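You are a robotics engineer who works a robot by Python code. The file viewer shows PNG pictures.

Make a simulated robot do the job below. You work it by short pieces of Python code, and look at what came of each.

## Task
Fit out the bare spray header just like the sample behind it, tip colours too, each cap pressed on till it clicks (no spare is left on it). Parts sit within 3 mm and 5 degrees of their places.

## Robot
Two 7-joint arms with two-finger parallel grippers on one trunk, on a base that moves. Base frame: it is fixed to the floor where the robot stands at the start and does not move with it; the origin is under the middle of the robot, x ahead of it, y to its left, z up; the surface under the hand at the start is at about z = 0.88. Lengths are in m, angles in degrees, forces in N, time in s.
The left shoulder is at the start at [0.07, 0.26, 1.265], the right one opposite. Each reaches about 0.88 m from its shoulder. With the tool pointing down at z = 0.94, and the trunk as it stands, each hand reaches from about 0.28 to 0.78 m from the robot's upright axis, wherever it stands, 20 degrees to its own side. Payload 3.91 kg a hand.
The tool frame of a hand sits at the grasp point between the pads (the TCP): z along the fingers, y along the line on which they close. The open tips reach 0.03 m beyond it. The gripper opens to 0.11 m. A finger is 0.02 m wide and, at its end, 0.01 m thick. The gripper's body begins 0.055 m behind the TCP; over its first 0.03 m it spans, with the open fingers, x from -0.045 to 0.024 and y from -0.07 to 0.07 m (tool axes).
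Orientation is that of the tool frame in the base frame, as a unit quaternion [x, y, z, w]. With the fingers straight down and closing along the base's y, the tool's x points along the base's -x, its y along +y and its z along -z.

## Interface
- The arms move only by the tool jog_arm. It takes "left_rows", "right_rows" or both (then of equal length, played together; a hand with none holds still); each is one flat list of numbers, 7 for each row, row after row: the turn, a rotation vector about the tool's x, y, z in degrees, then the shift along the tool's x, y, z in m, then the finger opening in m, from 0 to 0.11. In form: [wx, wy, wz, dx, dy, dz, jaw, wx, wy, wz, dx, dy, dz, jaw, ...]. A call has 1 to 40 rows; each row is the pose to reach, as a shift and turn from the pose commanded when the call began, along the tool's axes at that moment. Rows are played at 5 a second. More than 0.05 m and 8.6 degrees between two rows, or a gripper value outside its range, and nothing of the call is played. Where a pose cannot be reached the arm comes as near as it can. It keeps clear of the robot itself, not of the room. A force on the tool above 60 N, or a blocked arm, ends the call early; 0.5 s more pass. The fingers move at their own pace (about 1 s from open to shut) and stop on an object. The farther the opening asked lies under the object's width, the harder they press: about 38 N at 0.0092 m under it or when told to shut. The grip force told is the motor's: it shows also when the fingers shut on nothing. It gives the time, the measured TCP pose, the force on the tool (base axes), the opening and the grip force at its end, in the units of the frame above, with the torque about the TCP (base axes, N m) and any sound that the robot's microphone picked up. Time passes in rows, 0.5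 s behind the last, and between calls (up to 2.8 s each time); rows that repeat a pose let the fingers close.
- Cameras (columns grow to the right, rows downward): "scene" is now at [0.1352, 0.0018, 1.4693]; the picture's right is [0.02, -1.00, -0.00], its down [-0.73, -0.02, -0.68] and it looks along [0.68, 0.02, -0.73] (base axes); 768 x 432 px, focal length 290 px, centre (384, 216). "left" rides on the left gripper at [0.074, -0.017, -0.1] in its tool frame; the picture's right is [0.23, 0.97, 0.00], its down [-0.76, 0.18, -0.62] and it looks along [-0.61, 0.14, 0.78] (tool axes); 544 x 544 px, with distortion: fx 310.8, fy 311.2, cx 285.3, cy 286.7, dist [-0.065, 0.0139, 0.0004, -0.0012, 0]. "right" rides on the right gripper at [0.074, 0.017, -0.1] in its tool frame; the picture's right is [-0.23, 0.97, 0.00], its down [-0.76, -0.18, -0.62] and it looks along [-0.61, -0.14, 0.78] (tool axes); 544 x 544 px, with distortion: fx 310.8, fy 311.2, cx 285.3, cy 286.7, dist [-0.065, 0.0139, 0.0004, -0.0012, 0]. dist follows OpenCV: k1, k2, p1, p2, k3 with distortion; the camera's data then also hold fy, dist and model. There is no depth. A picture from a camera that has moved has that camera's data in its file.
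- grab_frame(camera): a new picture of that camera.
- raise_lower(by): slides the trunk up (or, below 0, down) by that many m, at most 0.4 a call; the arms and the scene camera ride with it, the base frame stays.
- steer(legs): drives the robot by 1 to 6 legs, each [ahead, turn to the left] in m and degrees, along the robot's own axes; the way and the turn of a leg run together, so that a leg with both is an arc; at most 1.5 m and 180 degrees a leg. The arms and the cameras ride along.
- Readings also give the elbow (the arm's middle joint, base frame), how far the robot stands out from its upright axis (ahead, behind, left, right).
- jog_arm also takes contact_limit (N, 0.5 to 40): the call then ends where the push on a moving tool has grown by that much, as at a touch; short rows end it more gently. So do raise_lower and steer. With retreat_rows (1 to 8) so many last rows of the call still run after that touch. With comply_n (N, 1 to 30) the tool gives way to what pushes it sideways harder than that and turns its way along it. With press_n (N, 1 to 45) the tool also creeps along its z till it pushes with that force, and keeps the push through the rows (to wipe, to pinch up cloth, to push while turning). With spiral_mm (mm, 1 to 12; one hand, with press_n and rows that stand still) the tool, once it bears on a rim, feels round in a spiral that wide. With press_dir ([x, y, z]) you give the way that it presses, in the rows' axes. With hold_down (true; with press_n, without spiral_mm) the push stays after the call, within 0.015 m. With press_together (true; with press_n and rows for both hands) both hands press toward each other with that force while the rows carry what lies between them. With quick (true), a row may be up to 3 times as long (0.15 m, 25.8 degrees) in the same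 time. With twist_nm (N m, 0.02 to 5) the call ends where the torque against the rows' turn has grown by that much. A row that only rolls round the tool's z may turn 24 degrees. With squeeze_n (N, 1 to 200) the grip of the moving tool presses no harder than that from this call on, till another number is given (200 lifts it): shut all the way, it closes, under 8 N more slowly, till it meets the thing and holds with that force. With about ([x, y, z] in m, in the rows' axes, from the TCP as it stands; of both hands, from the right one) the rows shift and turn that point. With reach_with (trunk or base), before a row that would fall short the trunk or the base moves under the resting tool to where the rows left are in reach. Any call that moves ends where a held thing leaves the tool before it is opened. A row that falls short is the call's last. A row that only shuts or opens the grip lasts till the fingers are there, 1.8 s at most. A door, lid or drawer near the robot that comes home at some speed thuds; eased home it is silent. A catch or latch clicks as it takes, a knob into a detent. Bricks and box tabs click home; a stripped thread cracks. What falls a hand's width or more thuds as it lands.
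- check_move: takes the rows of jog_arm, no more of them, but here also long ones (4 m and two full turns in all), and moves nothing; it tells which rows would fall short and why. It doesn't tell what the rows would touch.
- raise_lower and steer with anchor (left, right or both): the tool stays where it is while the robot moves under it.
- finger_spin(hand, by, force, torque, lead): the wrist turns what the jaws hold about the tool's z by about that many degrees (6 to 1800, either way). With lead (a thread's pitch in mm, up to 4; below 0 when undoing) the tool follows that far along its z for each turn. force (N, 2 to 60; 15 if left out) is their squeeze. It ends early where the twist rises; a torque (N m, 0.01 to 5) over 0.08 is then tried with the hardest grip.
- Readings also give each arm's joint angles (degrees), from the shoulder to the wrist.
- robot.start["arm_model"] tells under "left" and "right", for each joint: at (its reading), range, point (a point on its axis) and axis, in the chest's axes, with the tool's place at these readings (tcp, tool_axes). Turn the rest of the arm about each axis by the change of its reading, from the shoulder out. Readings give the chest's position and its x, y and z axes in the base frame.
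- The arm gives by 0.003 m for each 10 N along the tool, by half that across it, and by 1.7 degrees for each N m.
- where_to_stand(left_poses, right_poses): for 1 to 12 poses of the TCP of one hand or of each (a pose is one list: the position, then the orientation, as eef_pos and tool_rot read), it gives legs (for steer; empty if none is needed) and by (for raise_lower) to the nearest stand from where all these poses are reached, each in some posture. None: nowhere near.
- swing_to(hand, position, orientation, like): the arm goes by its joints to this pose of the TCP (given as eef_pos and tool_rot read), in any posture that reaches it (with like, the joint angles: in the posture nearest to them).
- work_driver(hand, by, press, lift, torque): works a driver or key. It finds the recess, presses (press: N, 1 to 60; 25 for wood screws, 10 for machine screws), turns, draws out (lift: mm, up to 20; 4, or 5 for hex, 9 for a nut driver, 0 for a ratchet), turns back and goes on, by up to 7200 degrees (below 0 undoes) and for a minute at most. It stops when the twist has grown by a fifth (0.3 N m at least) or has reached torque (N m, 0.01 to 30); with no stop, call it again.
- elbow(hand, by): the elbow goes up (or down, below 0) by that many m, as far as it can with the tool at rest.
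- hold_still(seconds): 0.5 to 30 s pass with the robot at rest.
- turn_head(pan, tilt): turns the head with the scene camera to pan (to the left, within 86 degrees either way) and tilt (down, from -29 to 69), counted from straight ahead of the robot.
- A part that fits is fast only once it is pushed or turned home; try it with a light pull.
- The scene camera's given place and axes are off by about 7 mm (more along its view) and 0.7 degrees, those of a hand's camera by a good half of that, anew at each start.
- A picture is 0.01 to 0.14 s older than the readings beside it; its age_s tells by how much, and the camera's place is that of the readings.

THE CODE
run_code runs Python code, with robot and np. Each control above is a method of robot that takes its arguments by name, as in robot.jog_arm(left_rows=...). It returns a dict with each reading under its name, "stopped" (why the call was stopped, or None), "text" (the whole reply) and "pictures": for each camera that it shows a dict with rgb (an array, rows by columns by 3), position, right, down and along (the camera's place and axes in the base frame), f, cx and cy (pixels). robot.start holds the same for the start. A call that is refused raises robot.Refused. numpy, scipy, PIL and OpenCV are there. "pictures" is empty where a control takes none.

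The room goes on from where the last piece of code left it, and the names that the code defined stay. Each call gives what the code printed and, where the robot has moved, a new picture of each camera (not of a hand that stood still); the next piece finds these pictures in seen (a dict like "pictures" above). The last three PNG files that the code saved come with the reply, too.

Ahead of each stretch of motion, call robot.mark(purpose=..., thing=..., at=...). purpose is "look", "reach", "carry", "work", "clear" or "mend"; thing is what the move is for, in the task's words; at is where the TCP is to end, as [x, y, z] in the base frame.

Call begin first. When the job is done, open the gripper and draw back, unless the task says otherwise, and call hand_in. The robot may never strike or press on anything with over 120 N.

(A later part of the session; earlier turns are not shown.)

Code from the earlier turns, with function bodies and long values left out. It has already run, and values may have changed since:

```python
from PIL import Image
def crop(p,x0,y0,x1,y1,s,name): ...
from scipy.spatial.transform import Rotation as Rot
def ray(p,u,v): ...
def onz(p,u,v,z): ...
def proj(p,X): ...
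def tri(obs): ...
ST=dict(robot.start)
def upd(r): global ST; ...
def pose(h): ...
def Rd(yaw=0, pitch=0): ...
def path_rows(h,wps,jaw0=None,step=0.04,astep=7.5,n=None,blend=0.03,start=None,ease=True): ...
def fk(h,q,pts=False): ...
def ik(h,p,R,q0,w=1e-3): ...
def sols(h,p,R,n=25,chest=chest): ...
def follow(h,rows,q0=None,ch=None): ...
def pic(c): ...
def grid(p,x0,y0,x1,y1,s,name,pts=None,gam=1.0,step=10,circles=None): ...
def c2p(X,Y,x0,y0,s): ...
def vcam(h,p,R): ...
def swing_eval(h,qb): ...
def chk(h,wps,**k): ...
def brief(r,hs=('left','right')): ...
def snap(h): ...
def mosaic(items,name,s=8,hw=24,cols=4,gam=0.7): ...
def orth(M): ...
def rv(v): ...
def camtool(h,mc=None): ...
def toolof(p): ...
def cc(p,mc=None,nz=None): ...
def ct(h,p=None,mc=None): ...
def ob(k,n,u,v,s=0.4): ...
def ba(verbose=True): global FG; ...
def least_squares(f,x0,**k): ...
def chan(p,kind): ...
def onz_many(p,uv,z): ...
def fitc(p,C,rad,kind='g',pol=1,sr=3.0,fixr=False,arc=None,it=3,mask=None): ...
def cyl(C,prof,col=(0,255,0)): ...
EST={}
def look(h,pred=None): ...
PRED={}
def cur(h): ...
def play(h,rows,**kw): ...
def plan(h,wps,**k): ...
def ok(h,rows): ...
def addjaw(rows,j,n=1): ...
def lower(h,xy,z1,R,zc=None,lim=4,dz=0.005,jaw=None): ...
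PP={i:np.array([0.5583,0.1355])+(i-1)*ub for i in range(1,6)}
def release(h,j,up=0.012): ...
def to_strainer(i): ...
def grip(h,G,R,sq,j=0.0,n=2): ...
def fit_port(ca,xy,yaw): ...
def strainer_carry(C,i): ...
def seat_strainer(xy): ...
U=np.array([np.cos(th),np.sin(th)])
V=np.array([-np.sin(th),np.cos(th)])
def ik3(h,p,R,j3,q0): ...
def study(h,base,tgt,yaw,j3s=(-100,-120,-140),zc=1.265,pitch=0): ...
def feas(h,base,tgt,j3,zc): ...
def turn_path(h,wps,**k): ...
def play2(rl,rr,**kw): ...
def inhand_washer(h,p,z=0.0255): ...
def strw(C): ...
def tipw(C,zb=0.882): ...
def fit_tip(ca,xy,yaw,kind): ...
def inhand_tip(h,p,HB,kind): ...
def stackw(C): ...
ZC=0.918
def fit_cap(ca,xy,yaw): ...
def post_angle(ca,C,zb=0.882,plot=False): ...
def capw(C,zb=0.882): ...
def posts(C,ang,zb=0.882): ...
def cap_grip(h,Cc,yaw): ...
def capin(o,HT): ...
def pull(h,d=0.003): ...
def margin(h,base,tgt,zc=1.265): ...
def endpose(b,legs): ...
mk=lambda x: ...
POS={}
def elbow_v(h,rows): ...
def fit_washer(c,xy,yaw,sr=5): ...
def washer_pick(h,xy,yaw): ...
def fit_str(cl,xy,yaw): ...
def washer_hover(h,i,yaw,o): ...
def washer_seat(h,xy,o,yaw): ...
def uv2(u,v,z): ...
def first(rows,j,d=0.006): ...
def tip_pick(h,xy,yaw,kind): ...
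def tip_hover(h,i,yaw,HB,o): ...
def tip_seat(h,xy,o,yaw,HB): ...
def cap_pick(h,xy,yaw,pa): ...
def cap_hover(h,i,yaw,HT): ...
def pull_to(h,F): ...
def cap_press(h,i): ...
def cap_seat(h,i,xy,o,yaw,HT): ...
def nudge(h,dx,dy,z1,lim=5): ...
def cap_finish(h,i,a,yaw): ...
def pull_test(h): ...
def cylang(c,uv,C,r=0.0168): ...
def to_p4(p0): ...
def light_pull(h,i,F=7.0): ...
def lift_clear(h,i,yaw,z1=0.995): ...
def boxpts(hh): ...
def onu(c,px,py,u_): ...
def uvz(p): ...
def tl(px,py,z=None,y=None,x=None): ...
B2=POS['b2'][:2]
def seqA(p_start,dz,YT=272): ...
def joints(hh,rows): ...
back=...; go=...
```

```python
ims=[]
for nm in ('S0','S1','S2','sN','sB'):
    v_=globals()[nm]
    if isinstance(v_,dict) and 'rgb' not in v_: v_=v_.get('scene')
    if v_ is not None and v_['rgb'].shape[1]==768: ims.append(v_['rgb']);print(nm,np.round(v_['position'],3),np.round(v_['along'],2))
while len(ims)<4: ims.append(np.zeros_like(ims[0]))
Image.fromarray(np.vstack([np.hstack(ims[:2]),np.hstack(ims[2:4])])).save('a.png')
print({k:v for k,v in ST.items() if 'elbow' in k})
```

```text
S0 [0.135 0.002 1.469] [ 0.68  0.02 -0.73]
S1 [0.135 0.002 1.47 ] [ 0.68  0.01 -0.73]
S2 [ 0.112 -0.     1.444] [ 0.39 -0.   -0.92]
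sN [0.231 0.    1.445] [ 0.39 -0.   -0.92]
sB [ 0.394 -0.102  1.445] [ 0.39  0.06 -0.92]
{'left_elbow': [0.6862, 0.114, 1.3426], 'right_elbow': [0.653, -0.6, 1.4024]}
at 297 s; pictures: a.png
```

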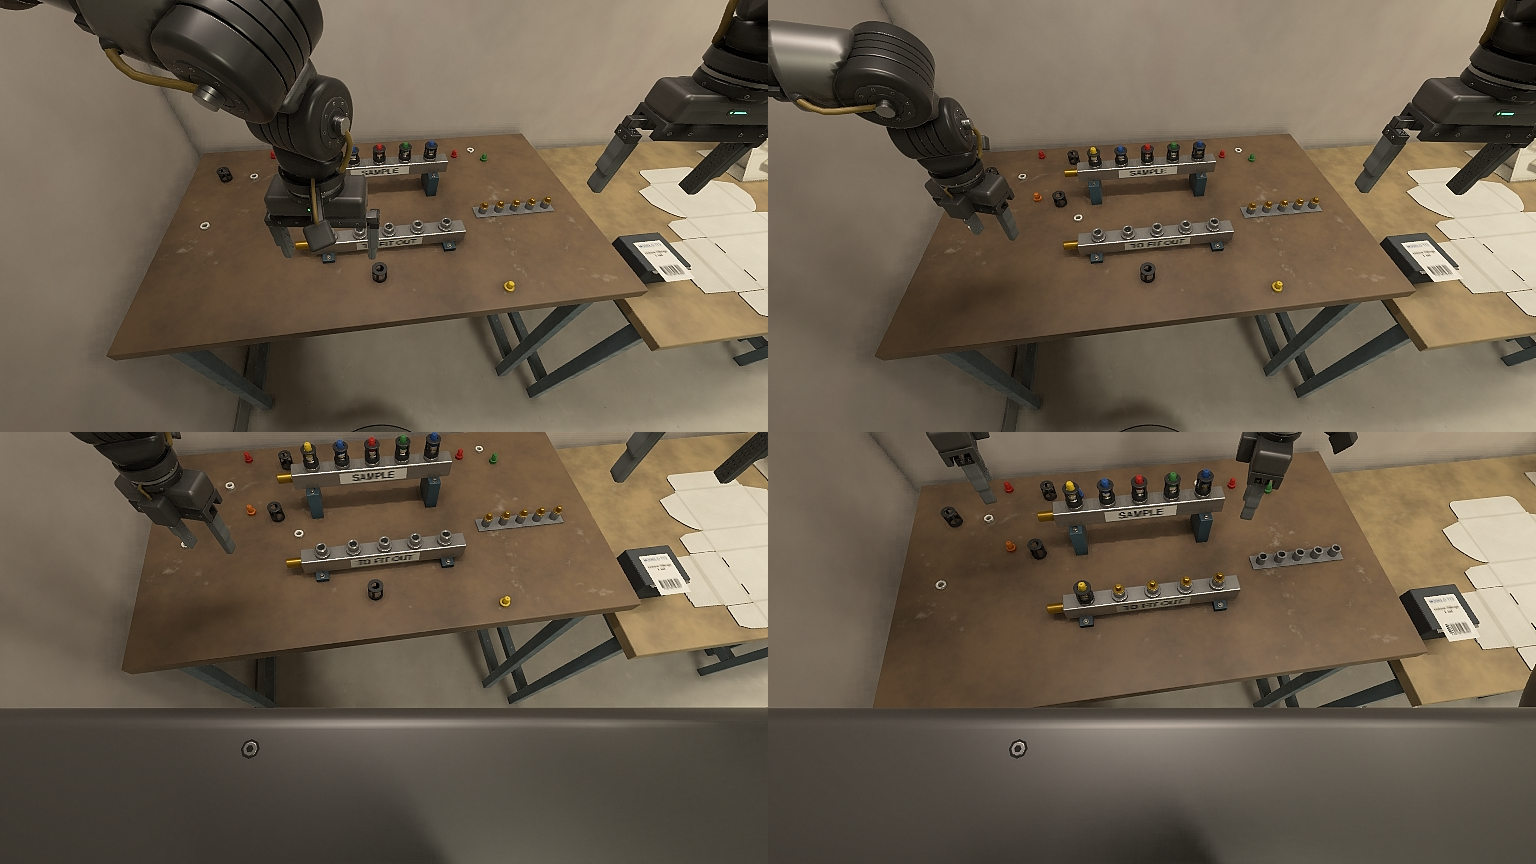

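```python
robot.mark(purpose='clear',thing='cap',at=list(pose('left')[0]+[0,0,0.10]))
r=upd(robot.raise_lower(by=0.10));brief(r);print(ST['chest position'])
for hh in ('left','right'): PRED[hh]=None;EST[hh]=None
a=look('left');print(EST['left'][0])
wps=[(uv2(0.67,-0.06,1.10),Rd(236),0.04),(uv2(0.79,0.06,1.11),Rd(200),0.03),(np.r_[B2,1.09],Rd(188),0.028),(np.r_[B2,0.955],Rd(188),0.028)]
rows=plan('left',wps,blend=0.025,step=0.035);print(len(rows))
print(robot.check_move(left_rows=list(map(float,rows.ravel())))['text'])
p0,r0=cur('left');P=p0+r0.apply(rows[:,3:6]);print(np.round(np.c_[P[:,:2]@U,P[:,:2]@V,P[:,2]],3).T,np.round(rows[:,2]))
```

```text
left [ 0.589  -0.0723  1.0725] ypr [-106.6    0.3    0. ] w 0.0456 gf 0.0 F [0.5, 1.0, 0.3] T [0.04, -0.03, -0.01] q [ 103   -9 -110  126  -65   -2  108]
right [ 0.722  -0.382   1.1782] ypr [98.4 -0.1  0.2] w 0.0504 gf 0.1 F [0.3, -0.6, -0.1] T [0.0, 0.03, -0.03] q [ 124   49 -120  134  -73   13   80]
t 299.1 stopped None []
[0.2844, -0.1175, 1.3704]
[ 0.5889 -0.0721  1.0727]
18
every row is in reach
[[ 0.584  0.606  0.628  0.651  0.673  0.695  0.718  0.74   0.763  0.786  0.813  0.843  0.862  0.865  0.865  0.865  0.865  0.865]
 [-0.144 -0.123 -0.101 -0.079 -0.057 -0.035 -0.012  0.01   0.033  0.054  0.068  0.077  0.083  0.084  0.084  0.084  0.084  0.084]
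 [ 1.076  1.082  1.088  1.095  1.1    1.102  1.104  1.106  1.108  1.108  1.104  1.096  1.08   1.051  1.019  0.987  0.965  0.955]] [ 2.  6. 10. 14. 18. 25. 32. 39. 45. 52. 57. 62. 65. 65. 65. 65. 65. 65.]
at 299 s; pictures: scene, right, left
```

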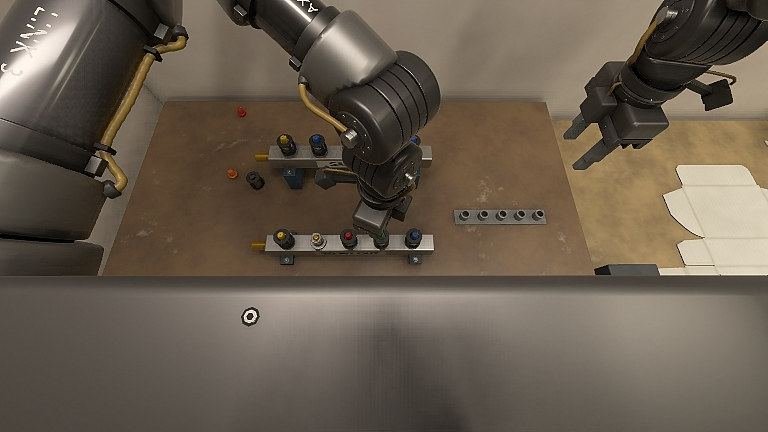

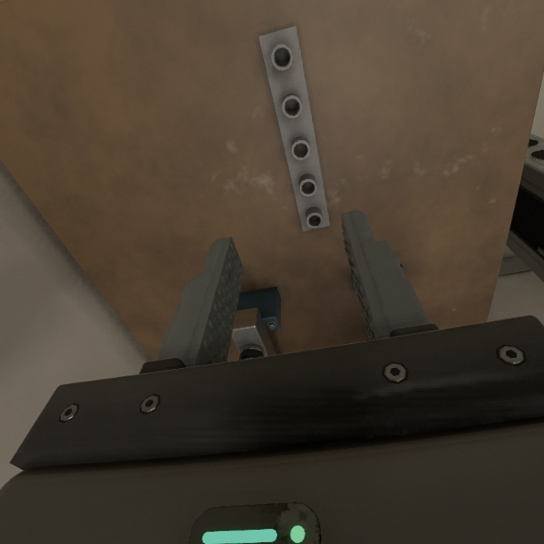

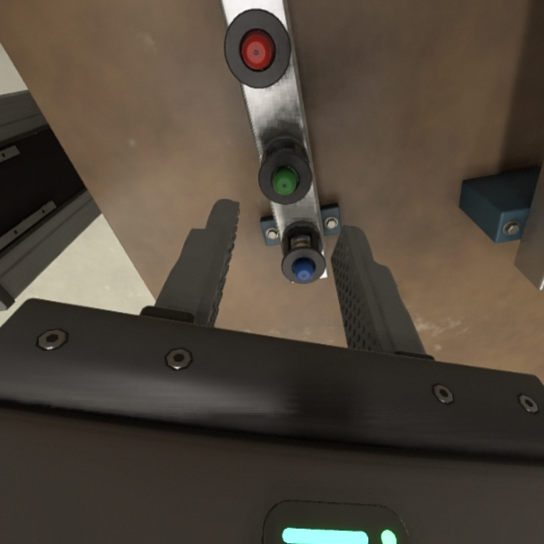

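```python
robot.mark(purpose='reach',thing='blue tip',at=[*B2,0.955])
play('left',rows)
a=look('left');c=cc(a)
xy2=fit_tip(c,B2,188,'b');print(xy2,xy2-B2,uvz(EST['left'][0]))
mosaic([(c,288,205,None,tipw(xy2))],'a.png',s=9,hw=44,cols=1,gam=0.6)
```

```text
left [0.8442 0.2072 0.9572] ypr [-172.    -0.1    0.2] w 0.0278 gf 0.1 F [0.5, 0.2, 0.3] T [0.01, 0.0, 0.03] q [  90   19 -127   71  -55   11  -34]
t 303.0 stopped None []
meas-pred mm [-1.   0.7  2.2] [-0.23  0.15  0.08]
tip (array([0.8445, 0.2068, 0.888 ]), np.float64(0.01120317427612422), 0.115, 24) (array([0.8441, 0.2067, 0.882 ]), 0.0111, 0.128, 30)
[0.8441 0.2067] [-0. -0.] [0.8644 0.0847 0.9563]
at 303 s; pictures: scene, left, a.png
```

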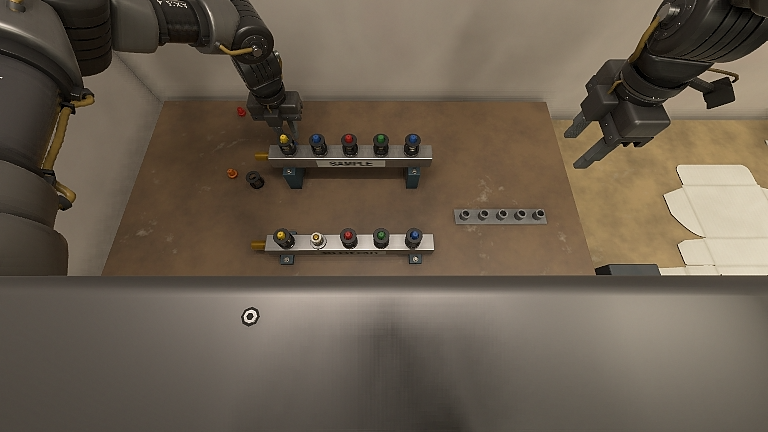

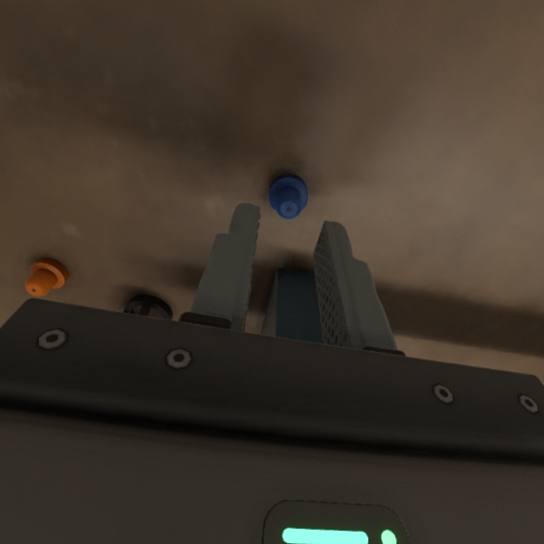

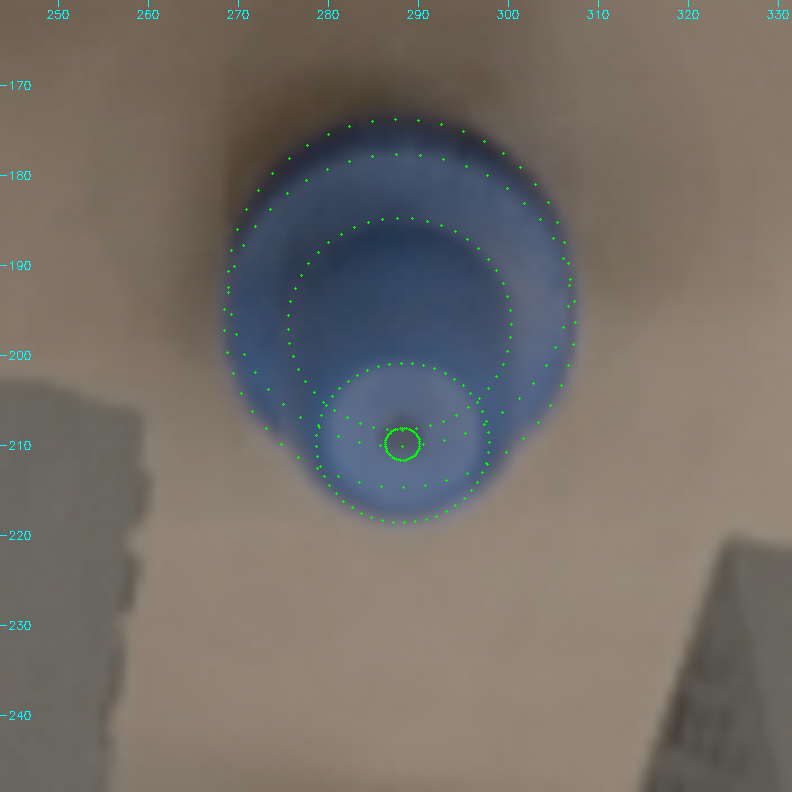

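```python
HB,o,pa_=tip_pick('left',B2,188,'b');print(HB,o)
YT=268
p0=cur('left')[0]
wps=[(np.r_[p0[:2],1.105],Rd(188),0.0),(uv2(0.76,0.045,1.118),Rd(212),0.0),(uv2(0.67,0.015,1.10),Rd(240),0.0),(np.r_[PP[2],1.05],Rd(YT),0.0),(np.r_[PP[2],1.024],Rd(YT),0.0)]
rows=plan('left',wps,blend=0.025,step=0.035);print(len(rows))
print(robot.check_move(left_rows=list(map(float,rows.ravel())))['text'])
p0,r0=cur('left');P=p0+r0.apply(rows[:,3:6]);print(np.round(np.c_[P[:,:2]@U,P[:,:2]@V,P[:,2]],3).T,np.round(rows[:,2]))
```

```text
tip (array([0.8438, 0.2069, 0.888 ]), np.float64(0.011263584184838981), 0.113, 24) (array([0.8435, 0.2068, 0.882 ]), 0.0111, 0.116, 30)
[0.8431 0.2074 0.9572] shift [-0.0007  0.0001]
left [0.8437 0.2072 0.9192] ypr [-172.     0.3   -0.3] w 0.0131 gf 14.9 F [0.6, -0.4, -0.4] T [0.0, 0.0, -0.01] q [  86   18 -128   67  -52   10  -36]
t 305.3 stopped None []
meas-pred mm [-0.3  0.8 -1.2] [ 0.34 -0.14  0.06]
HB 0.03729288300810363
hole (array([-0.0001, -0.0002,  0.015 ]), np.float64(0.0012482980939286894), 0.053, 71)
0.03729288300810363 [-0.0001 -0.0002  0.015 ]
19
every row is in reach
[[ 0.864  0.864  0.864  0.864  0.864  0.859  0.835  0.804  0.773  0.747  0.723  0.7    0.677  0.653  0.628  0.603  0.58   0.572  0.572]
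 [ 0.085  0.085  0.085  0.085  0.085  0.083  0.074  0.062  0.05   0.041  0.033  0.025  0.017  0.01   0.002 -0.006 -0.013 -0.016 -0.016]
 [ 0.936  0.969  1.003  1.036  1.07   1.098  1.109  1.113  1.116  1.115  1.111  1.106  1.101  1.091  1.078  1.066  1.051  1.034  1.024]] [  0.   0.   0.   0.   0.   0.  -7. -14. -21. -28. -35. -43. -50. -57. -64. -71. -78. -80. -80.]
at 305 s; pictures: scene, left, b.png
```

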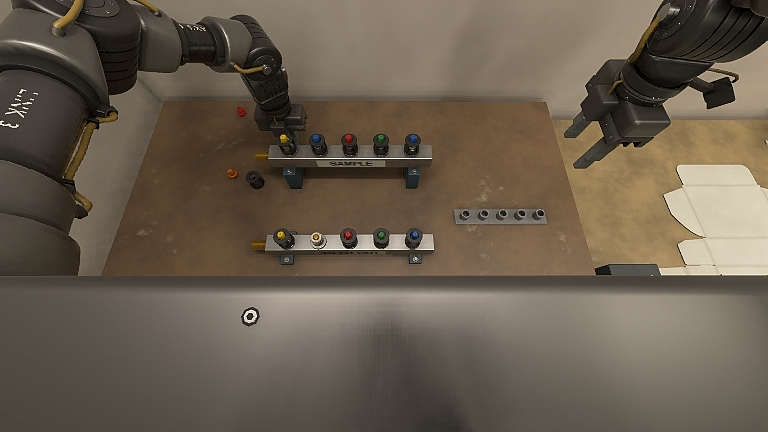

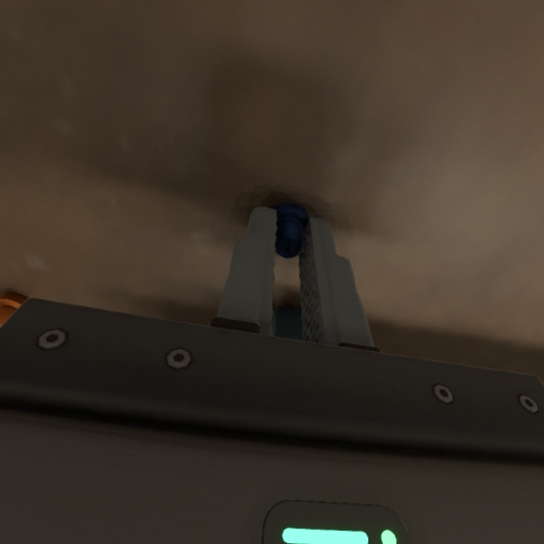

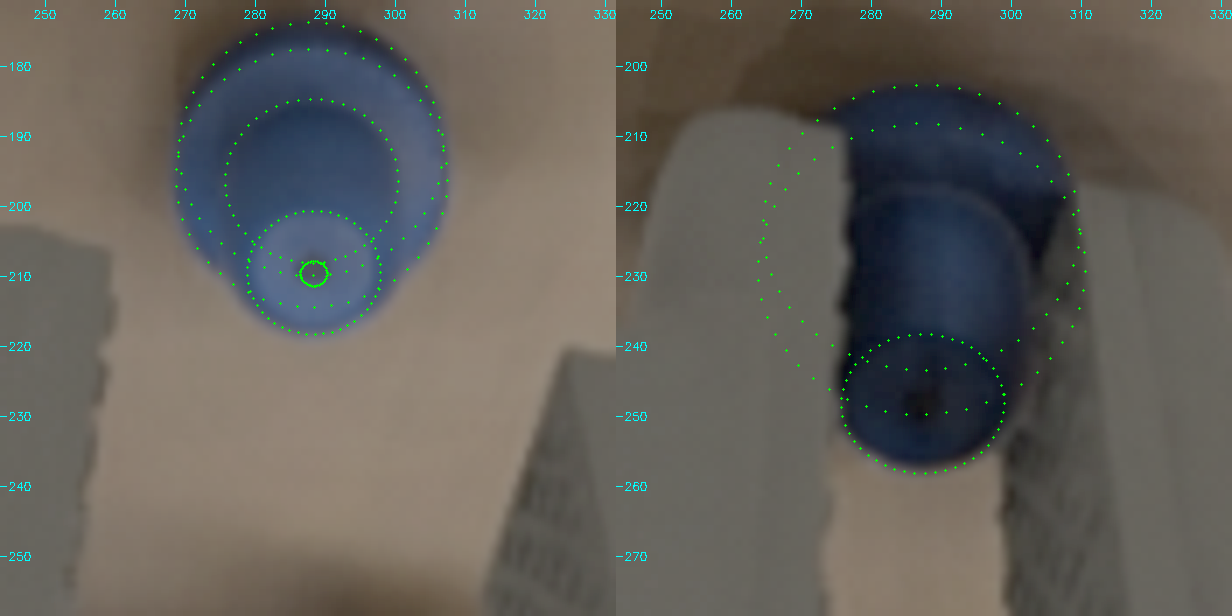

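```python
robot.mark(purpose='carry',thing='blue tip',at=[*PP[2],1.024])
play('left',rows)
a=look('left')
sh,hole,fl,c=tip_hover('left',2,YT,HB,o)
tp,tR=EST['left']
for nm,q_,z_ in (('sh',sh,0.937),('hole',hole,0.9615),('fl',fl,0.9545)): print(nm,tR.inv().apply(np.r_[q_,z_]-tp))
```

```text
left [0.5679 0.0664 1.025 ] ypr [-92.3   0.1   0.1] w 0.0131 gf 14.6 F [0.2, 0.7, -0.4] T [0.02, -0.01, 0.01] q [  92   13 -116  140  -72  -19  114]
t 309.7 stopped None []
meas-pred mm [-0.5  0.1 -0.1] [ 0.02 -0.05 -0.26]
[0.5678 0.0664 1.0239]
shoulder (array([0.5675, 0.0656, 0.937 ]), 0.017, 0.068, 34) 
seal hole (array([0.5681, 0.0666, 0.9615]), 0.0067, 0.082, 26) 
flange (array([0.5684, 0.0666, 0.9545]), 0.0112, 0.114, 28)
hole (array([ 0.    , -0.0002,  0.015 ]), np.float64(0.0014131550522958369), 0.043, 72)
sh [-0.0008 -0.0004  0.0869]
hole [0.0003 0.0002 0.0624]
fl [0.0003 0.0006 0.0694]
at 310 s; pictures: scene, left, a.png
```

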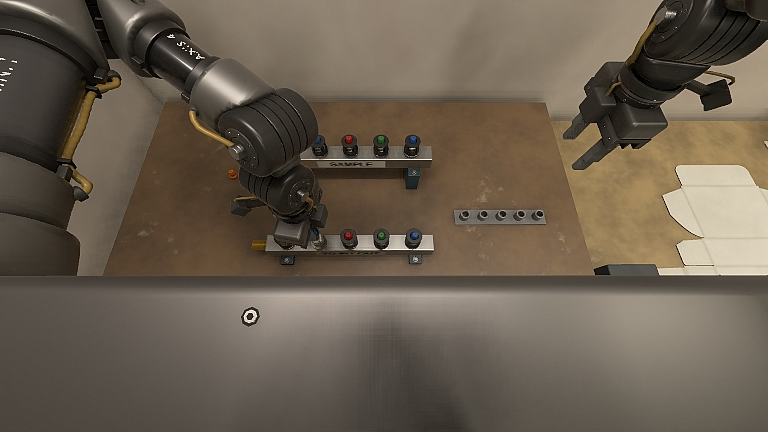

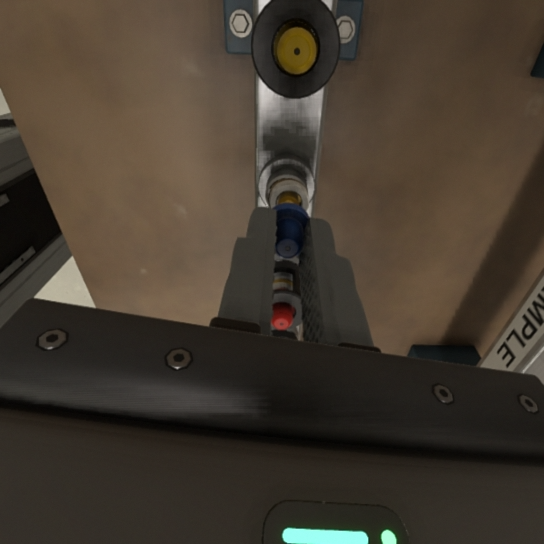

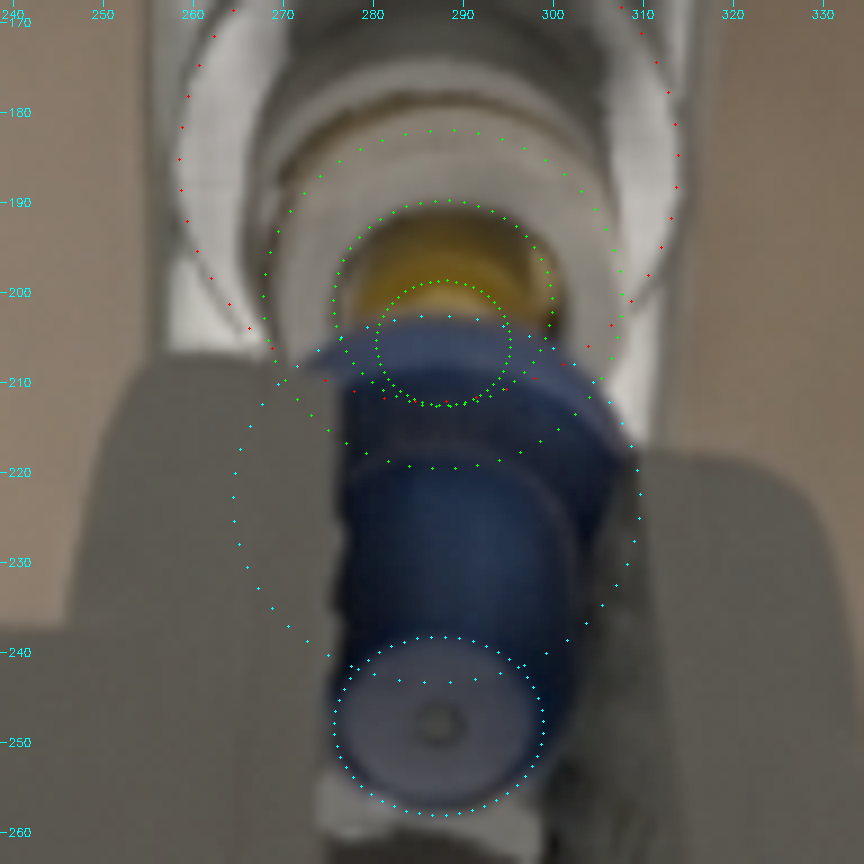

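```python
xy=np.array([0.5682,0.0663])
robot.mark(purpose='carry',thing='blue tip',at=[*PP[2],1.000])
print(tip_seat('left',xy,o,YT,HB))
```

```text
left [0.5692 0.0671 1.0011] ypr [-91.8   0.1   0.1] w 0.0131 gf 14.9 F [0.0, 0.2, 0.0] T [0.03, 0.01, 0.01] q [  88   13 -118  137  -71  -22  111]
t 311.9 stopped stopped in row 8 (left hand): the force on the tool changed by as much as was asked; the commanded pose now lies on the row's line, as far along as the tool got ["stopped in row 8 (left hand): the force on the tool changed by as much as was asked; the commanded pose now lies on the row's line, as far along as the tool got"]
z 1.0008672196987836 expected 0.9997928830081036
left [0.5694 0.067  1.0009] ypr [-91.8   0.1   0.1] w 0.0284 gf 0.1 F [0.2, 0.4, 0.1] T [0.02, 0.0, 0.0] q [  88   13 -118  137  -71  -22  111]
t 312.4 stopped None []
meas-pred mm [ 0.3 -0.1 -0.2] [0. 0. 0.]
True
at 312 s; pictures: scene, left, a.png
```

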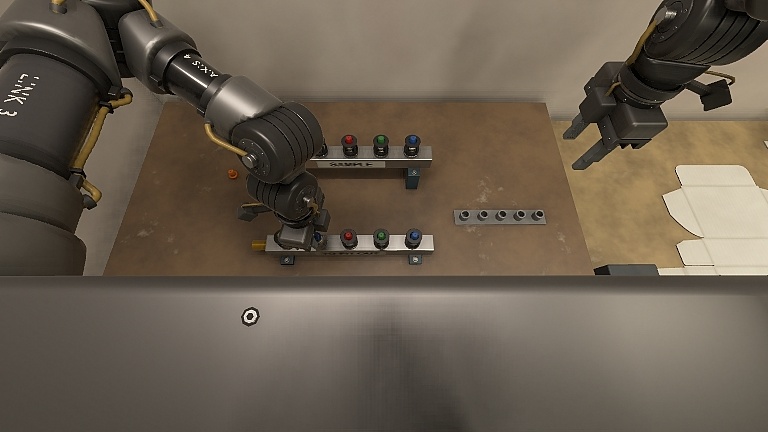

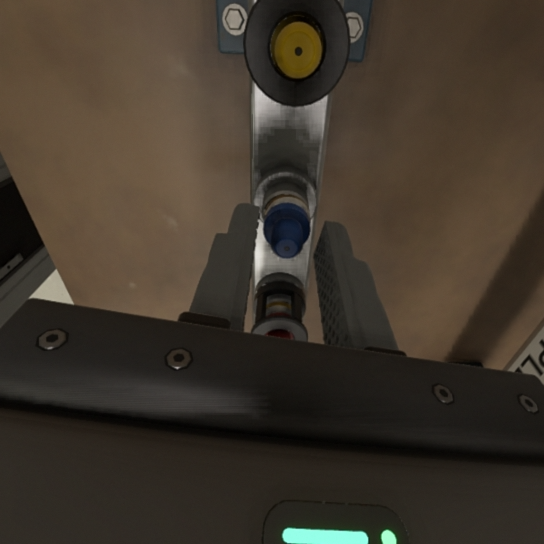

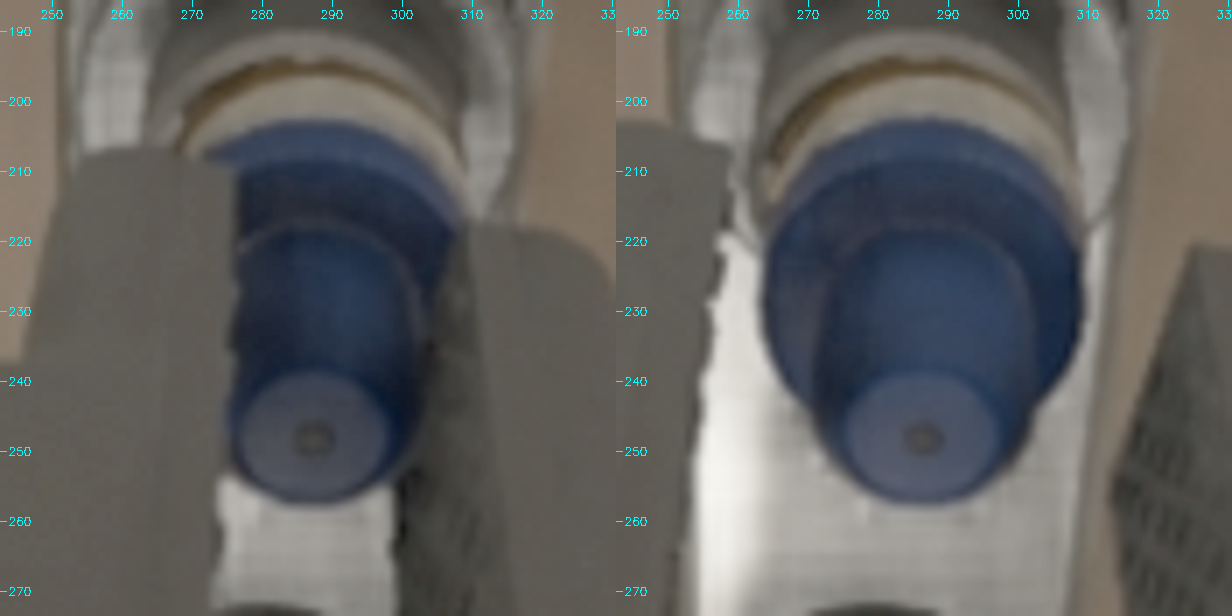

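```python
h='left';b=look(h);c=cc(b);tp,tR=EST[h]
f1=fitc(c,[*PP[2],0.937],0.017,'g',1,arc=((YT+180)%360,75),sr=4,fixr=True)
o2,cb=inhand_tip(h,b,tp[2]-0.9625,'b');tipxy=(tp+tR.apply(o2))[:2]
fs=fitc(c,[*f1[0][:2],0.9545],0.0112,'y',1,arc=((YT+180)%360,60),sr=3,fixr=True)
print('port',f1,'tip off mm',(tipxy-f1[0][:2])*1e3,'strainer off',(fs[0][:2]-f1[0][:2])*1e3)
CB=uv2(0.7495,0.168,0)[:2];YB=281
offB=-0.0045  # cap's place along tool x
GB=CB-Rd(YB).apply([offB,0,0])[:2];print(uvz(np.r_[GB,0]))
wps=[(tp+[0,0,0.045],Rd(YT),0.028),(uv2(0.65,0.14,1.045),Rd(275),0.046),(np.r_[GB,1.01],Rd(YB),0.046),(np.r_[GB,0.962],Rd(YB),0.046)]
rows=plan(h,wps,blend=0.018,step=0.03);print(len(rows))
t=robot.check_move(left_rows=list(map(float,rows.ravel())))['text'];print(t);ev=elbow_v(h,rows);print(ev)
p0,r0=cur('left');P=p0+r0.apply(rows[:,3:6]);print(np.round(np.c_[P[:,:2]@U,P[:,:2]@V,P[:,2],rows[:,6]],3).T)
if 'every row' in t and ev.max()<0.42:
    robot.mark(purpose='reach',thing='cap',at=[*GB,0.962])
    play(h,rows)
    a=look(h);c=cc(a)
    f1=fitc(c,[*CB,ZC],0.017,[1,0,-1.1],-1,arc=(YB,110),sr=8);print('cap',f1,uvz(f1[0]),uvz(EST[h][0]));print(post_angle(c,f1[0]))
    mosaic([(c,288,205,posts(f1[0][:2],an),capw(f1[0][:2]) if an==11 else None) for an in (11,15)],'a.png',s=9,hw=50,cols=2,gam=0.45)
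```

```text
hole (array([-0.0006, -0.0004,  0.0159]), np.float64(0.0013036148697995647), 0.024, 72)
port (array([0.5681, 0.0671, 0.937 ]), 0.017, 0.051, 30) tip off mm [0.6708 0.0313] strainer off [0.8598 1.002 ]
[0.7493 0.1725 0.    ]
15
every row is in reach
[0.159 0.163 0.193 0.23  0.266 0.297 0.325 0.347 0.356 0.355 0.352 0.346 0.341 0.338 0.336]
[[ 0.573  0.575  0.584  0.596  0.609  0.621  0.634  0.647  0.667  0.692  0.717  0.741  0.749  0.749  0.749]
 [-0.014 -0.011  0.008  0.033  0.058  0.082  0.107  0.131  0.146  0.154  0.162  0.17   0.172  0.172  0.172]
 [ 1.015  1.039  1.046  1.045  1.045  1.045  1.045  1.045  1.039  1.03   1.021  1.011  0.99   0.97   0.962]
 [ 0.028  0.028  0.031  0.033  0.036  0.039  0.042  0.045  0.046  0.046  0.046  0.046  0.046  0.046  0.046]]
left [0.7178 0.2765 0.9607] ypr [-79.1  -0.3  -0. ] w 0.0452 gf 0.1 F [0.1, -0.5, -0.1] T [0.0, -0.02, 0.01] q [  92   42 -124  102  -57   -5   61]
t 315.8 stopped None []
meas-pred mm [ 0.7 -0.8 -2.2] [-0.38 -0.05 -0.15]
cap (array([0.7172, 0.2741, 0.918 ]), np.float64(0.01685462782131623), 0.111, 44) [0.749 0.169 0.918] [0.7496 0.172  0.9607]
(np.float64(1.0), np.float64(23.1), np.float64(32.0))
at 316 s; pictures: scene, left, a.png
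```

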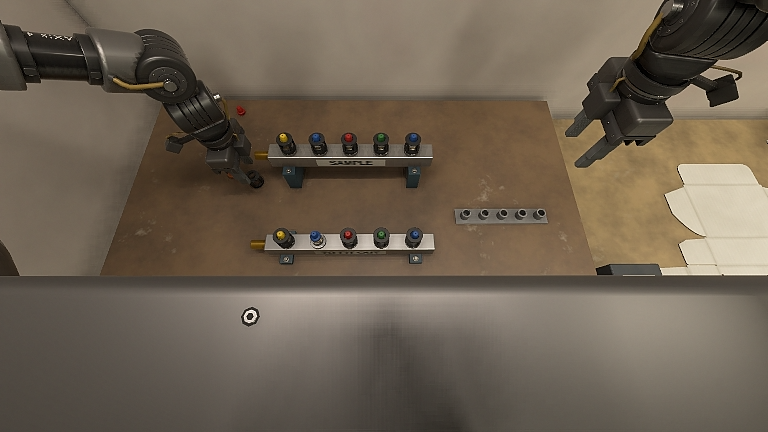

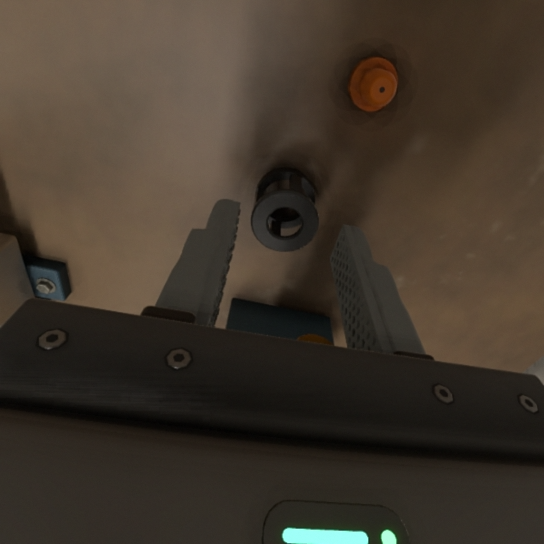

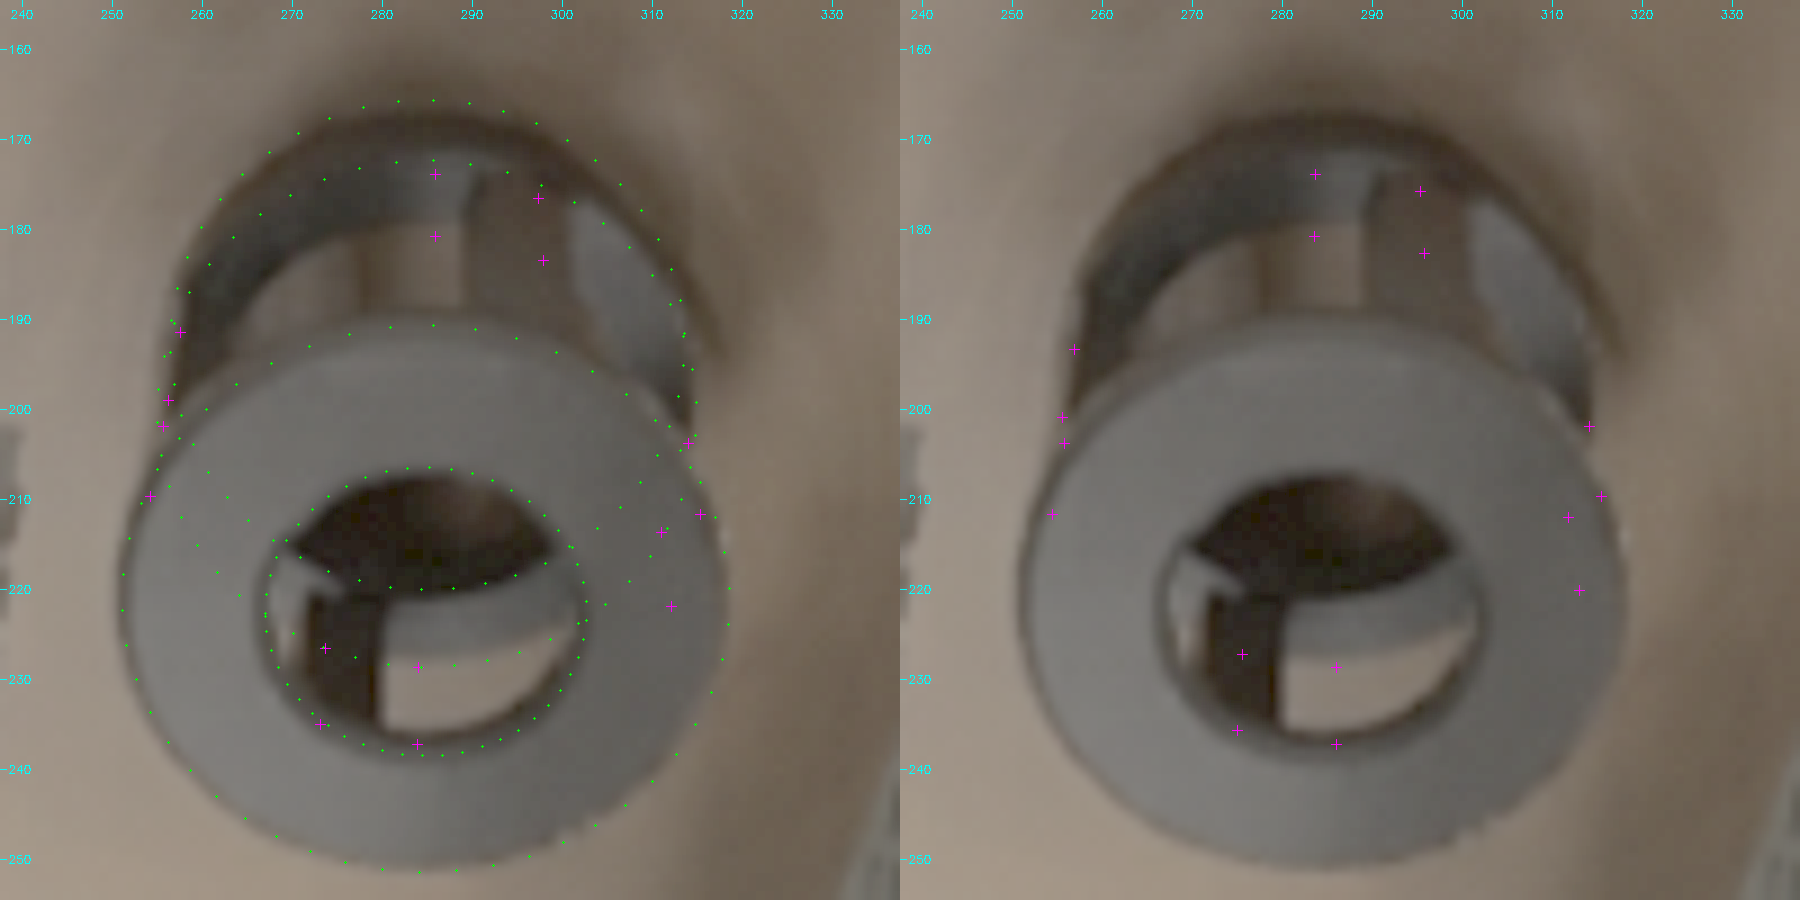

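```python
CB=f1[0][:2]
circ=[uv2(0.772+0.010*np.cos(t_),0.141,0.972+0.010*np.sin(t_)) for t_ in np.linspace(0,2*np.pi,25)]
grid(c,220,285,360,365,9,'a.png',pts=circ,gam=0.5)
mosaic([(c,288,205,posts(CB,an)) for an in (2,5)],'b.png',s=9,hw=45,cols=2,gam=0.45)
print(uvz(onz(c,312,335,0.963)),uvz(onz(c,312,335,0.972)))
```

```text
[0.7702 0.1404 0.963 ] [0.7664 0.1498 0.972 ]
at 316 s; pictures: a.png, b.png
```

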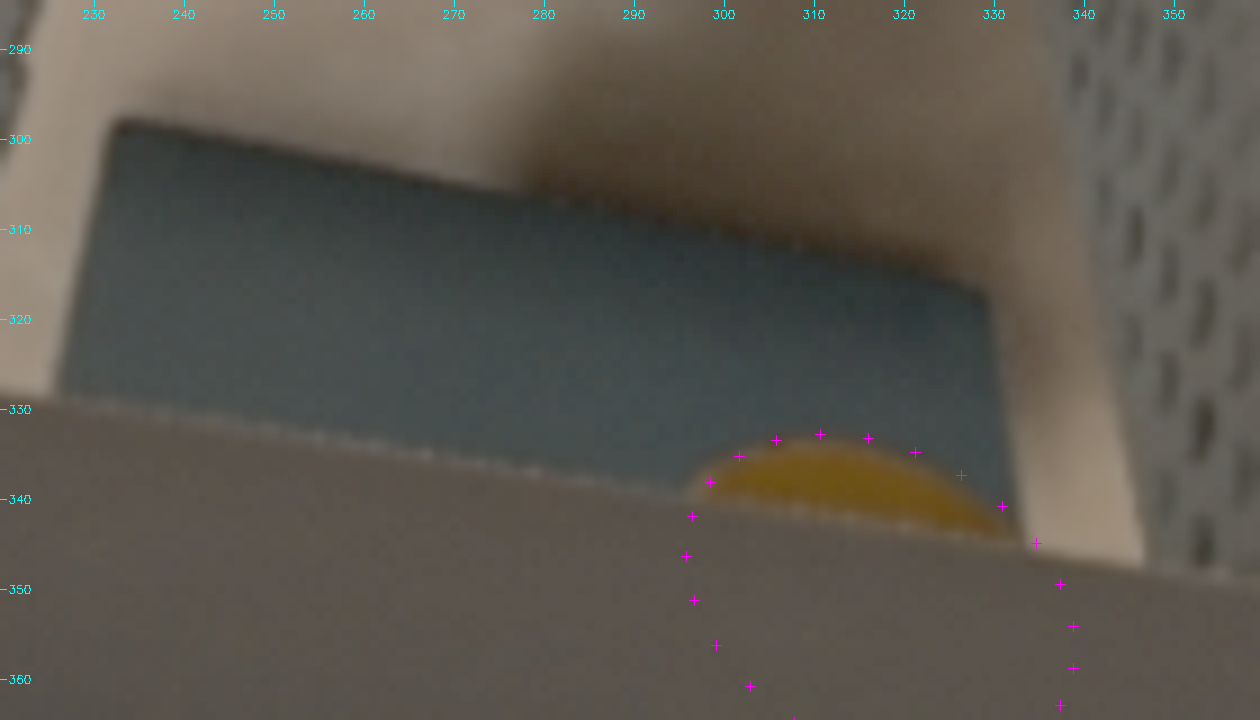

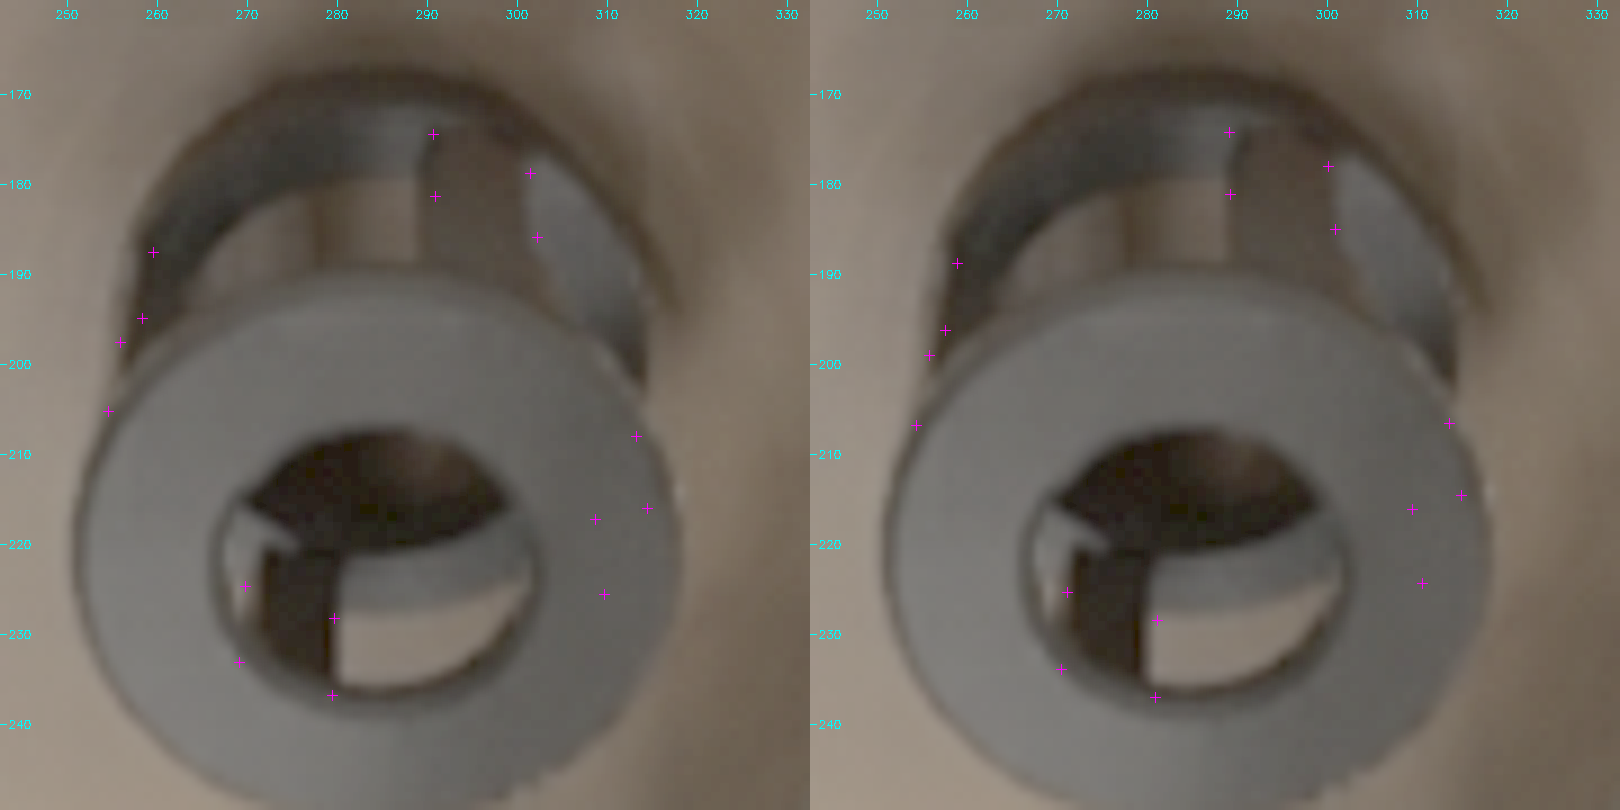

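```python
YB=274;PAB=3.5;offB=-0.004
G=np.r_[CB-Rd(YB).apply([offB,0,0])[:2],0.920]
robot.mark(purpose='reach',thing='cap',at=list(G))
r=lower(h,G[:2],G[2],Rd(YB),zc=0.948,lim=5)
assert not r['stopped']
play(h,[[0,0,0,0,0,0,0.0]],squeeze_n=200)
b=look(h);HT=b['_t'][0][2]-ZC;print('cap top below TCP',HT)
cb=ct(h,b);f=fitc(cb,[offB,0,HT],0.017,[1,0,-1.1],-1,arc=(180,45),sr=5,fixr=True);print('in hand',f);o=f[0]
mosaic([(cb,288,250,None,capin(o,HT))],'b.png',s=7,hw=64,cols=1,gam=0.5)
```

```text
left [0.7172 0.2778 0.9197] ypr [-86.   -0.1  -0.1] w 0.0452 gf 0.1 F [-0.1, -0.2, -0.8] T [0.0, 0.02, -0.02] q [  85   41 -122   97  -56   -8   51]
t 318.1 stopped None []
left [0.7164 0.2776 0.9189] ypr [-85.9  -0.1  -0.1] w 0.0334 gf 38.1 F [-0.6, 0.7, -0.5] T [-0.02, -0.01, 0.0] q [  85   41 -122   97  -56   -8   51]
t 319.5 stopped None []
meas-pred mm [-0.6 -0.7 -1.2] [-0.07  0.05  0.06]
cap top below TCP 0.0012994018736293134
in hand (array([-0.0033, -0.0003,  0.0013]), 0.017, 0.096, 19)
at 320 s; pictures: scene, left, b.png
```

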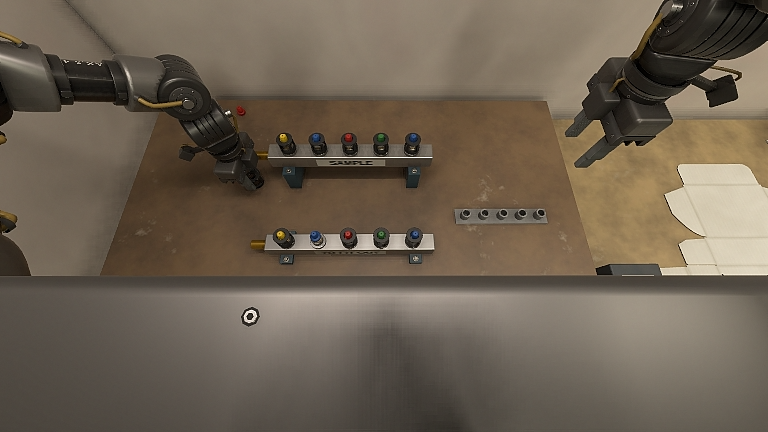

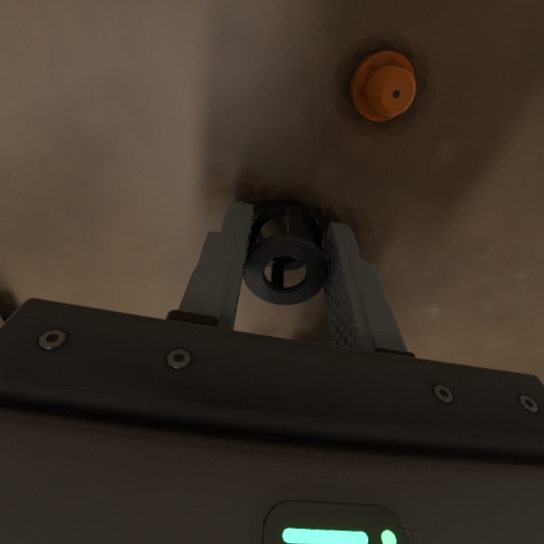

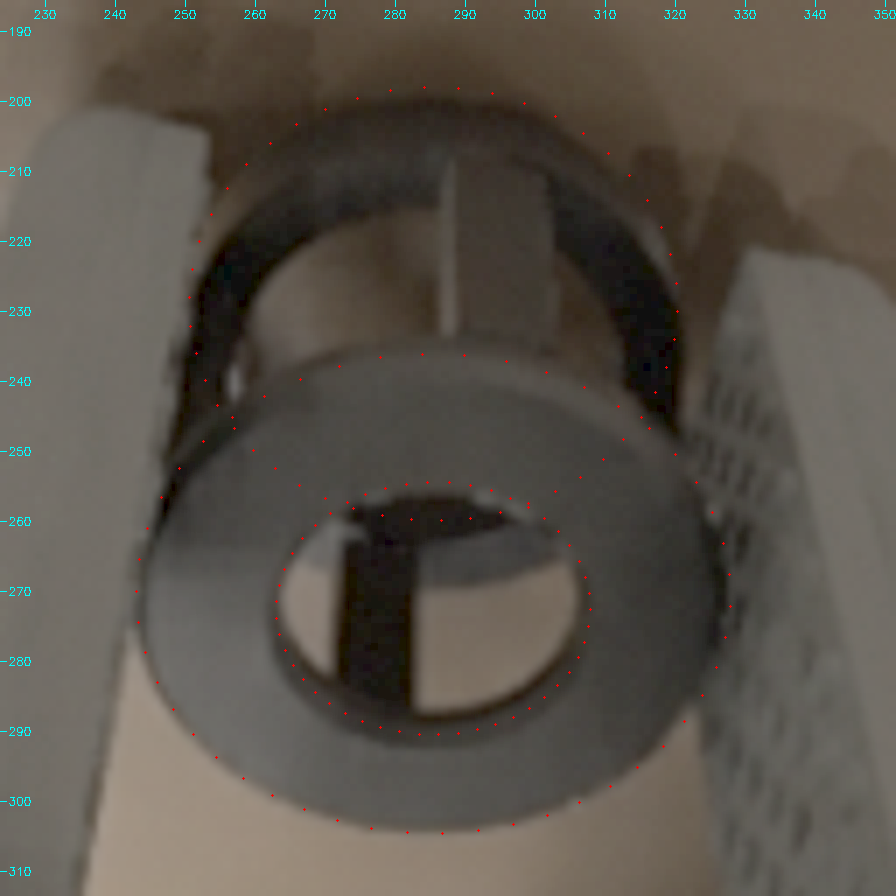

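```python
YP=YB+53.2-PAB-90
p0=cur(h)[0];oc=np.array([-0.0035,-0.0004,0])
H2=PP[2]-Rd(YP).apply(oc)[:2]
wps=[(p0+[0,0,0.025],Rd(YB),0.0),(uv2(0.705,0.178,1.0),Rd(YB),0.0),(uv2(0.64,0.10,1.058),Rd(YB-20),0.0),(np.r_[H2,1.058],Rd(YP),0.0),(np.r_[H2,1.037],Rd(YP),0.0)]
rows=plan(h,wps,blend=0.018,step=0.03);print(len(rows))
t=robot.check_move(left_rows=list(map(float,rows.ravel())))['text'];print(t);ev=elbow_v(h,rows);print(ev)
p0,r0=cur('left');P=p0+r0.apply(rows[:,3:6]);print(np.round(np.c_[P[:,:2]@U,P[:,:2]@V,P[:,2]],3).T)
if 'every row' in t and ev.max()<0.42:
    robot.mark(purpose='carry',thing='cap',at=[*H2,1.037])
    play(h,rows)
    a=look(h);a=look(h);c=cc(a);tp,tR=EST[h];print(tp);near=(YP+180)%360
    f=fitc(c,[*PP[2],0.937],0.017,'g',1,arc=(near,75),sr=5,fixr=True);print('shoulder',f,tR.inv().apply(f[0]-tp))
    g=fitc(ct(h,a),[oc[0],oc[1],HT+0.0335],0.017,'g',-1,arc=(0,55),sr=3,fixr=True);print('cap ring in hand',g)
    g2=fitc(ct(h,a),[oc[0],oc[1],HT],0.017,'g',-1,arc=(180,45),sr=3,fixr=True);print('cap top in hand',g2)
    mosaic([(c,288,222,None,cyl(f[0],[(0.937,0.017),(0.952,0.0122),(0.968,0.011)])+cyl(tp+tR.apply([g[0][0],g[0][1],0]),[(tp[2]-HT-0.0335,0.017),(tp[2]-HT,0.017)],(255,0,0)))],'a.png',s=6,hw=86,cols=1,gam=0.6)
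```

```text
15
every row is in reach
[0.332 0.341 0.353 0.361 0.358 0.35  0.338 0.323 0.301 0.272 0.24  0.205 0.164 0.151 0.151]
[[ 0.749  0.739  0.723  0.706  0.691  0.676  0.661  0.646  0.632  0.618  0.605  0.591  0.579  0.575  0.575]
 [ 0.173  0.174  0.176  0.175  0.161  0.143  0.125  0.107  0.086  0.062  0.039  0.015 -0.006 -0.013 -0.013]
 [ 0.933  0.956  0.978  0.998  1.013  1.026  1.039  1.052  1.058  1.058  1.058  1.058  1.056  1.045  1.037]]
left [0.5713 0.0688 1.0365] ypr [-126.3    0.2   -0.4] w 0.0334 gf 38.2 F [0.0, -0.4, -0.6] T [0.01, 0.01, 0.01] q [  97   12 -119  141  -67  -16   80]
t 323.0 stopped None []
meas-pred mm [-0.2 -0.  -0.5] [0.34 0.21 0.11]
[0.5704 0.0688 1.0365]
shoulder (array([0.5675, 0.0671, 0.937 ]), 0.017, 0.109, 30) [-0.0033 -0.0007  0.0995]
cap ring in hand (array([-0.0037, -0.0004,  0.0348]), 0.017, 0.001, 11)
cap top in hand (array([-0.0033, -0.0005,  0.0013]), 0.017, 0.055, 19)
at 323 s; pictures: scene, left, a.png
```

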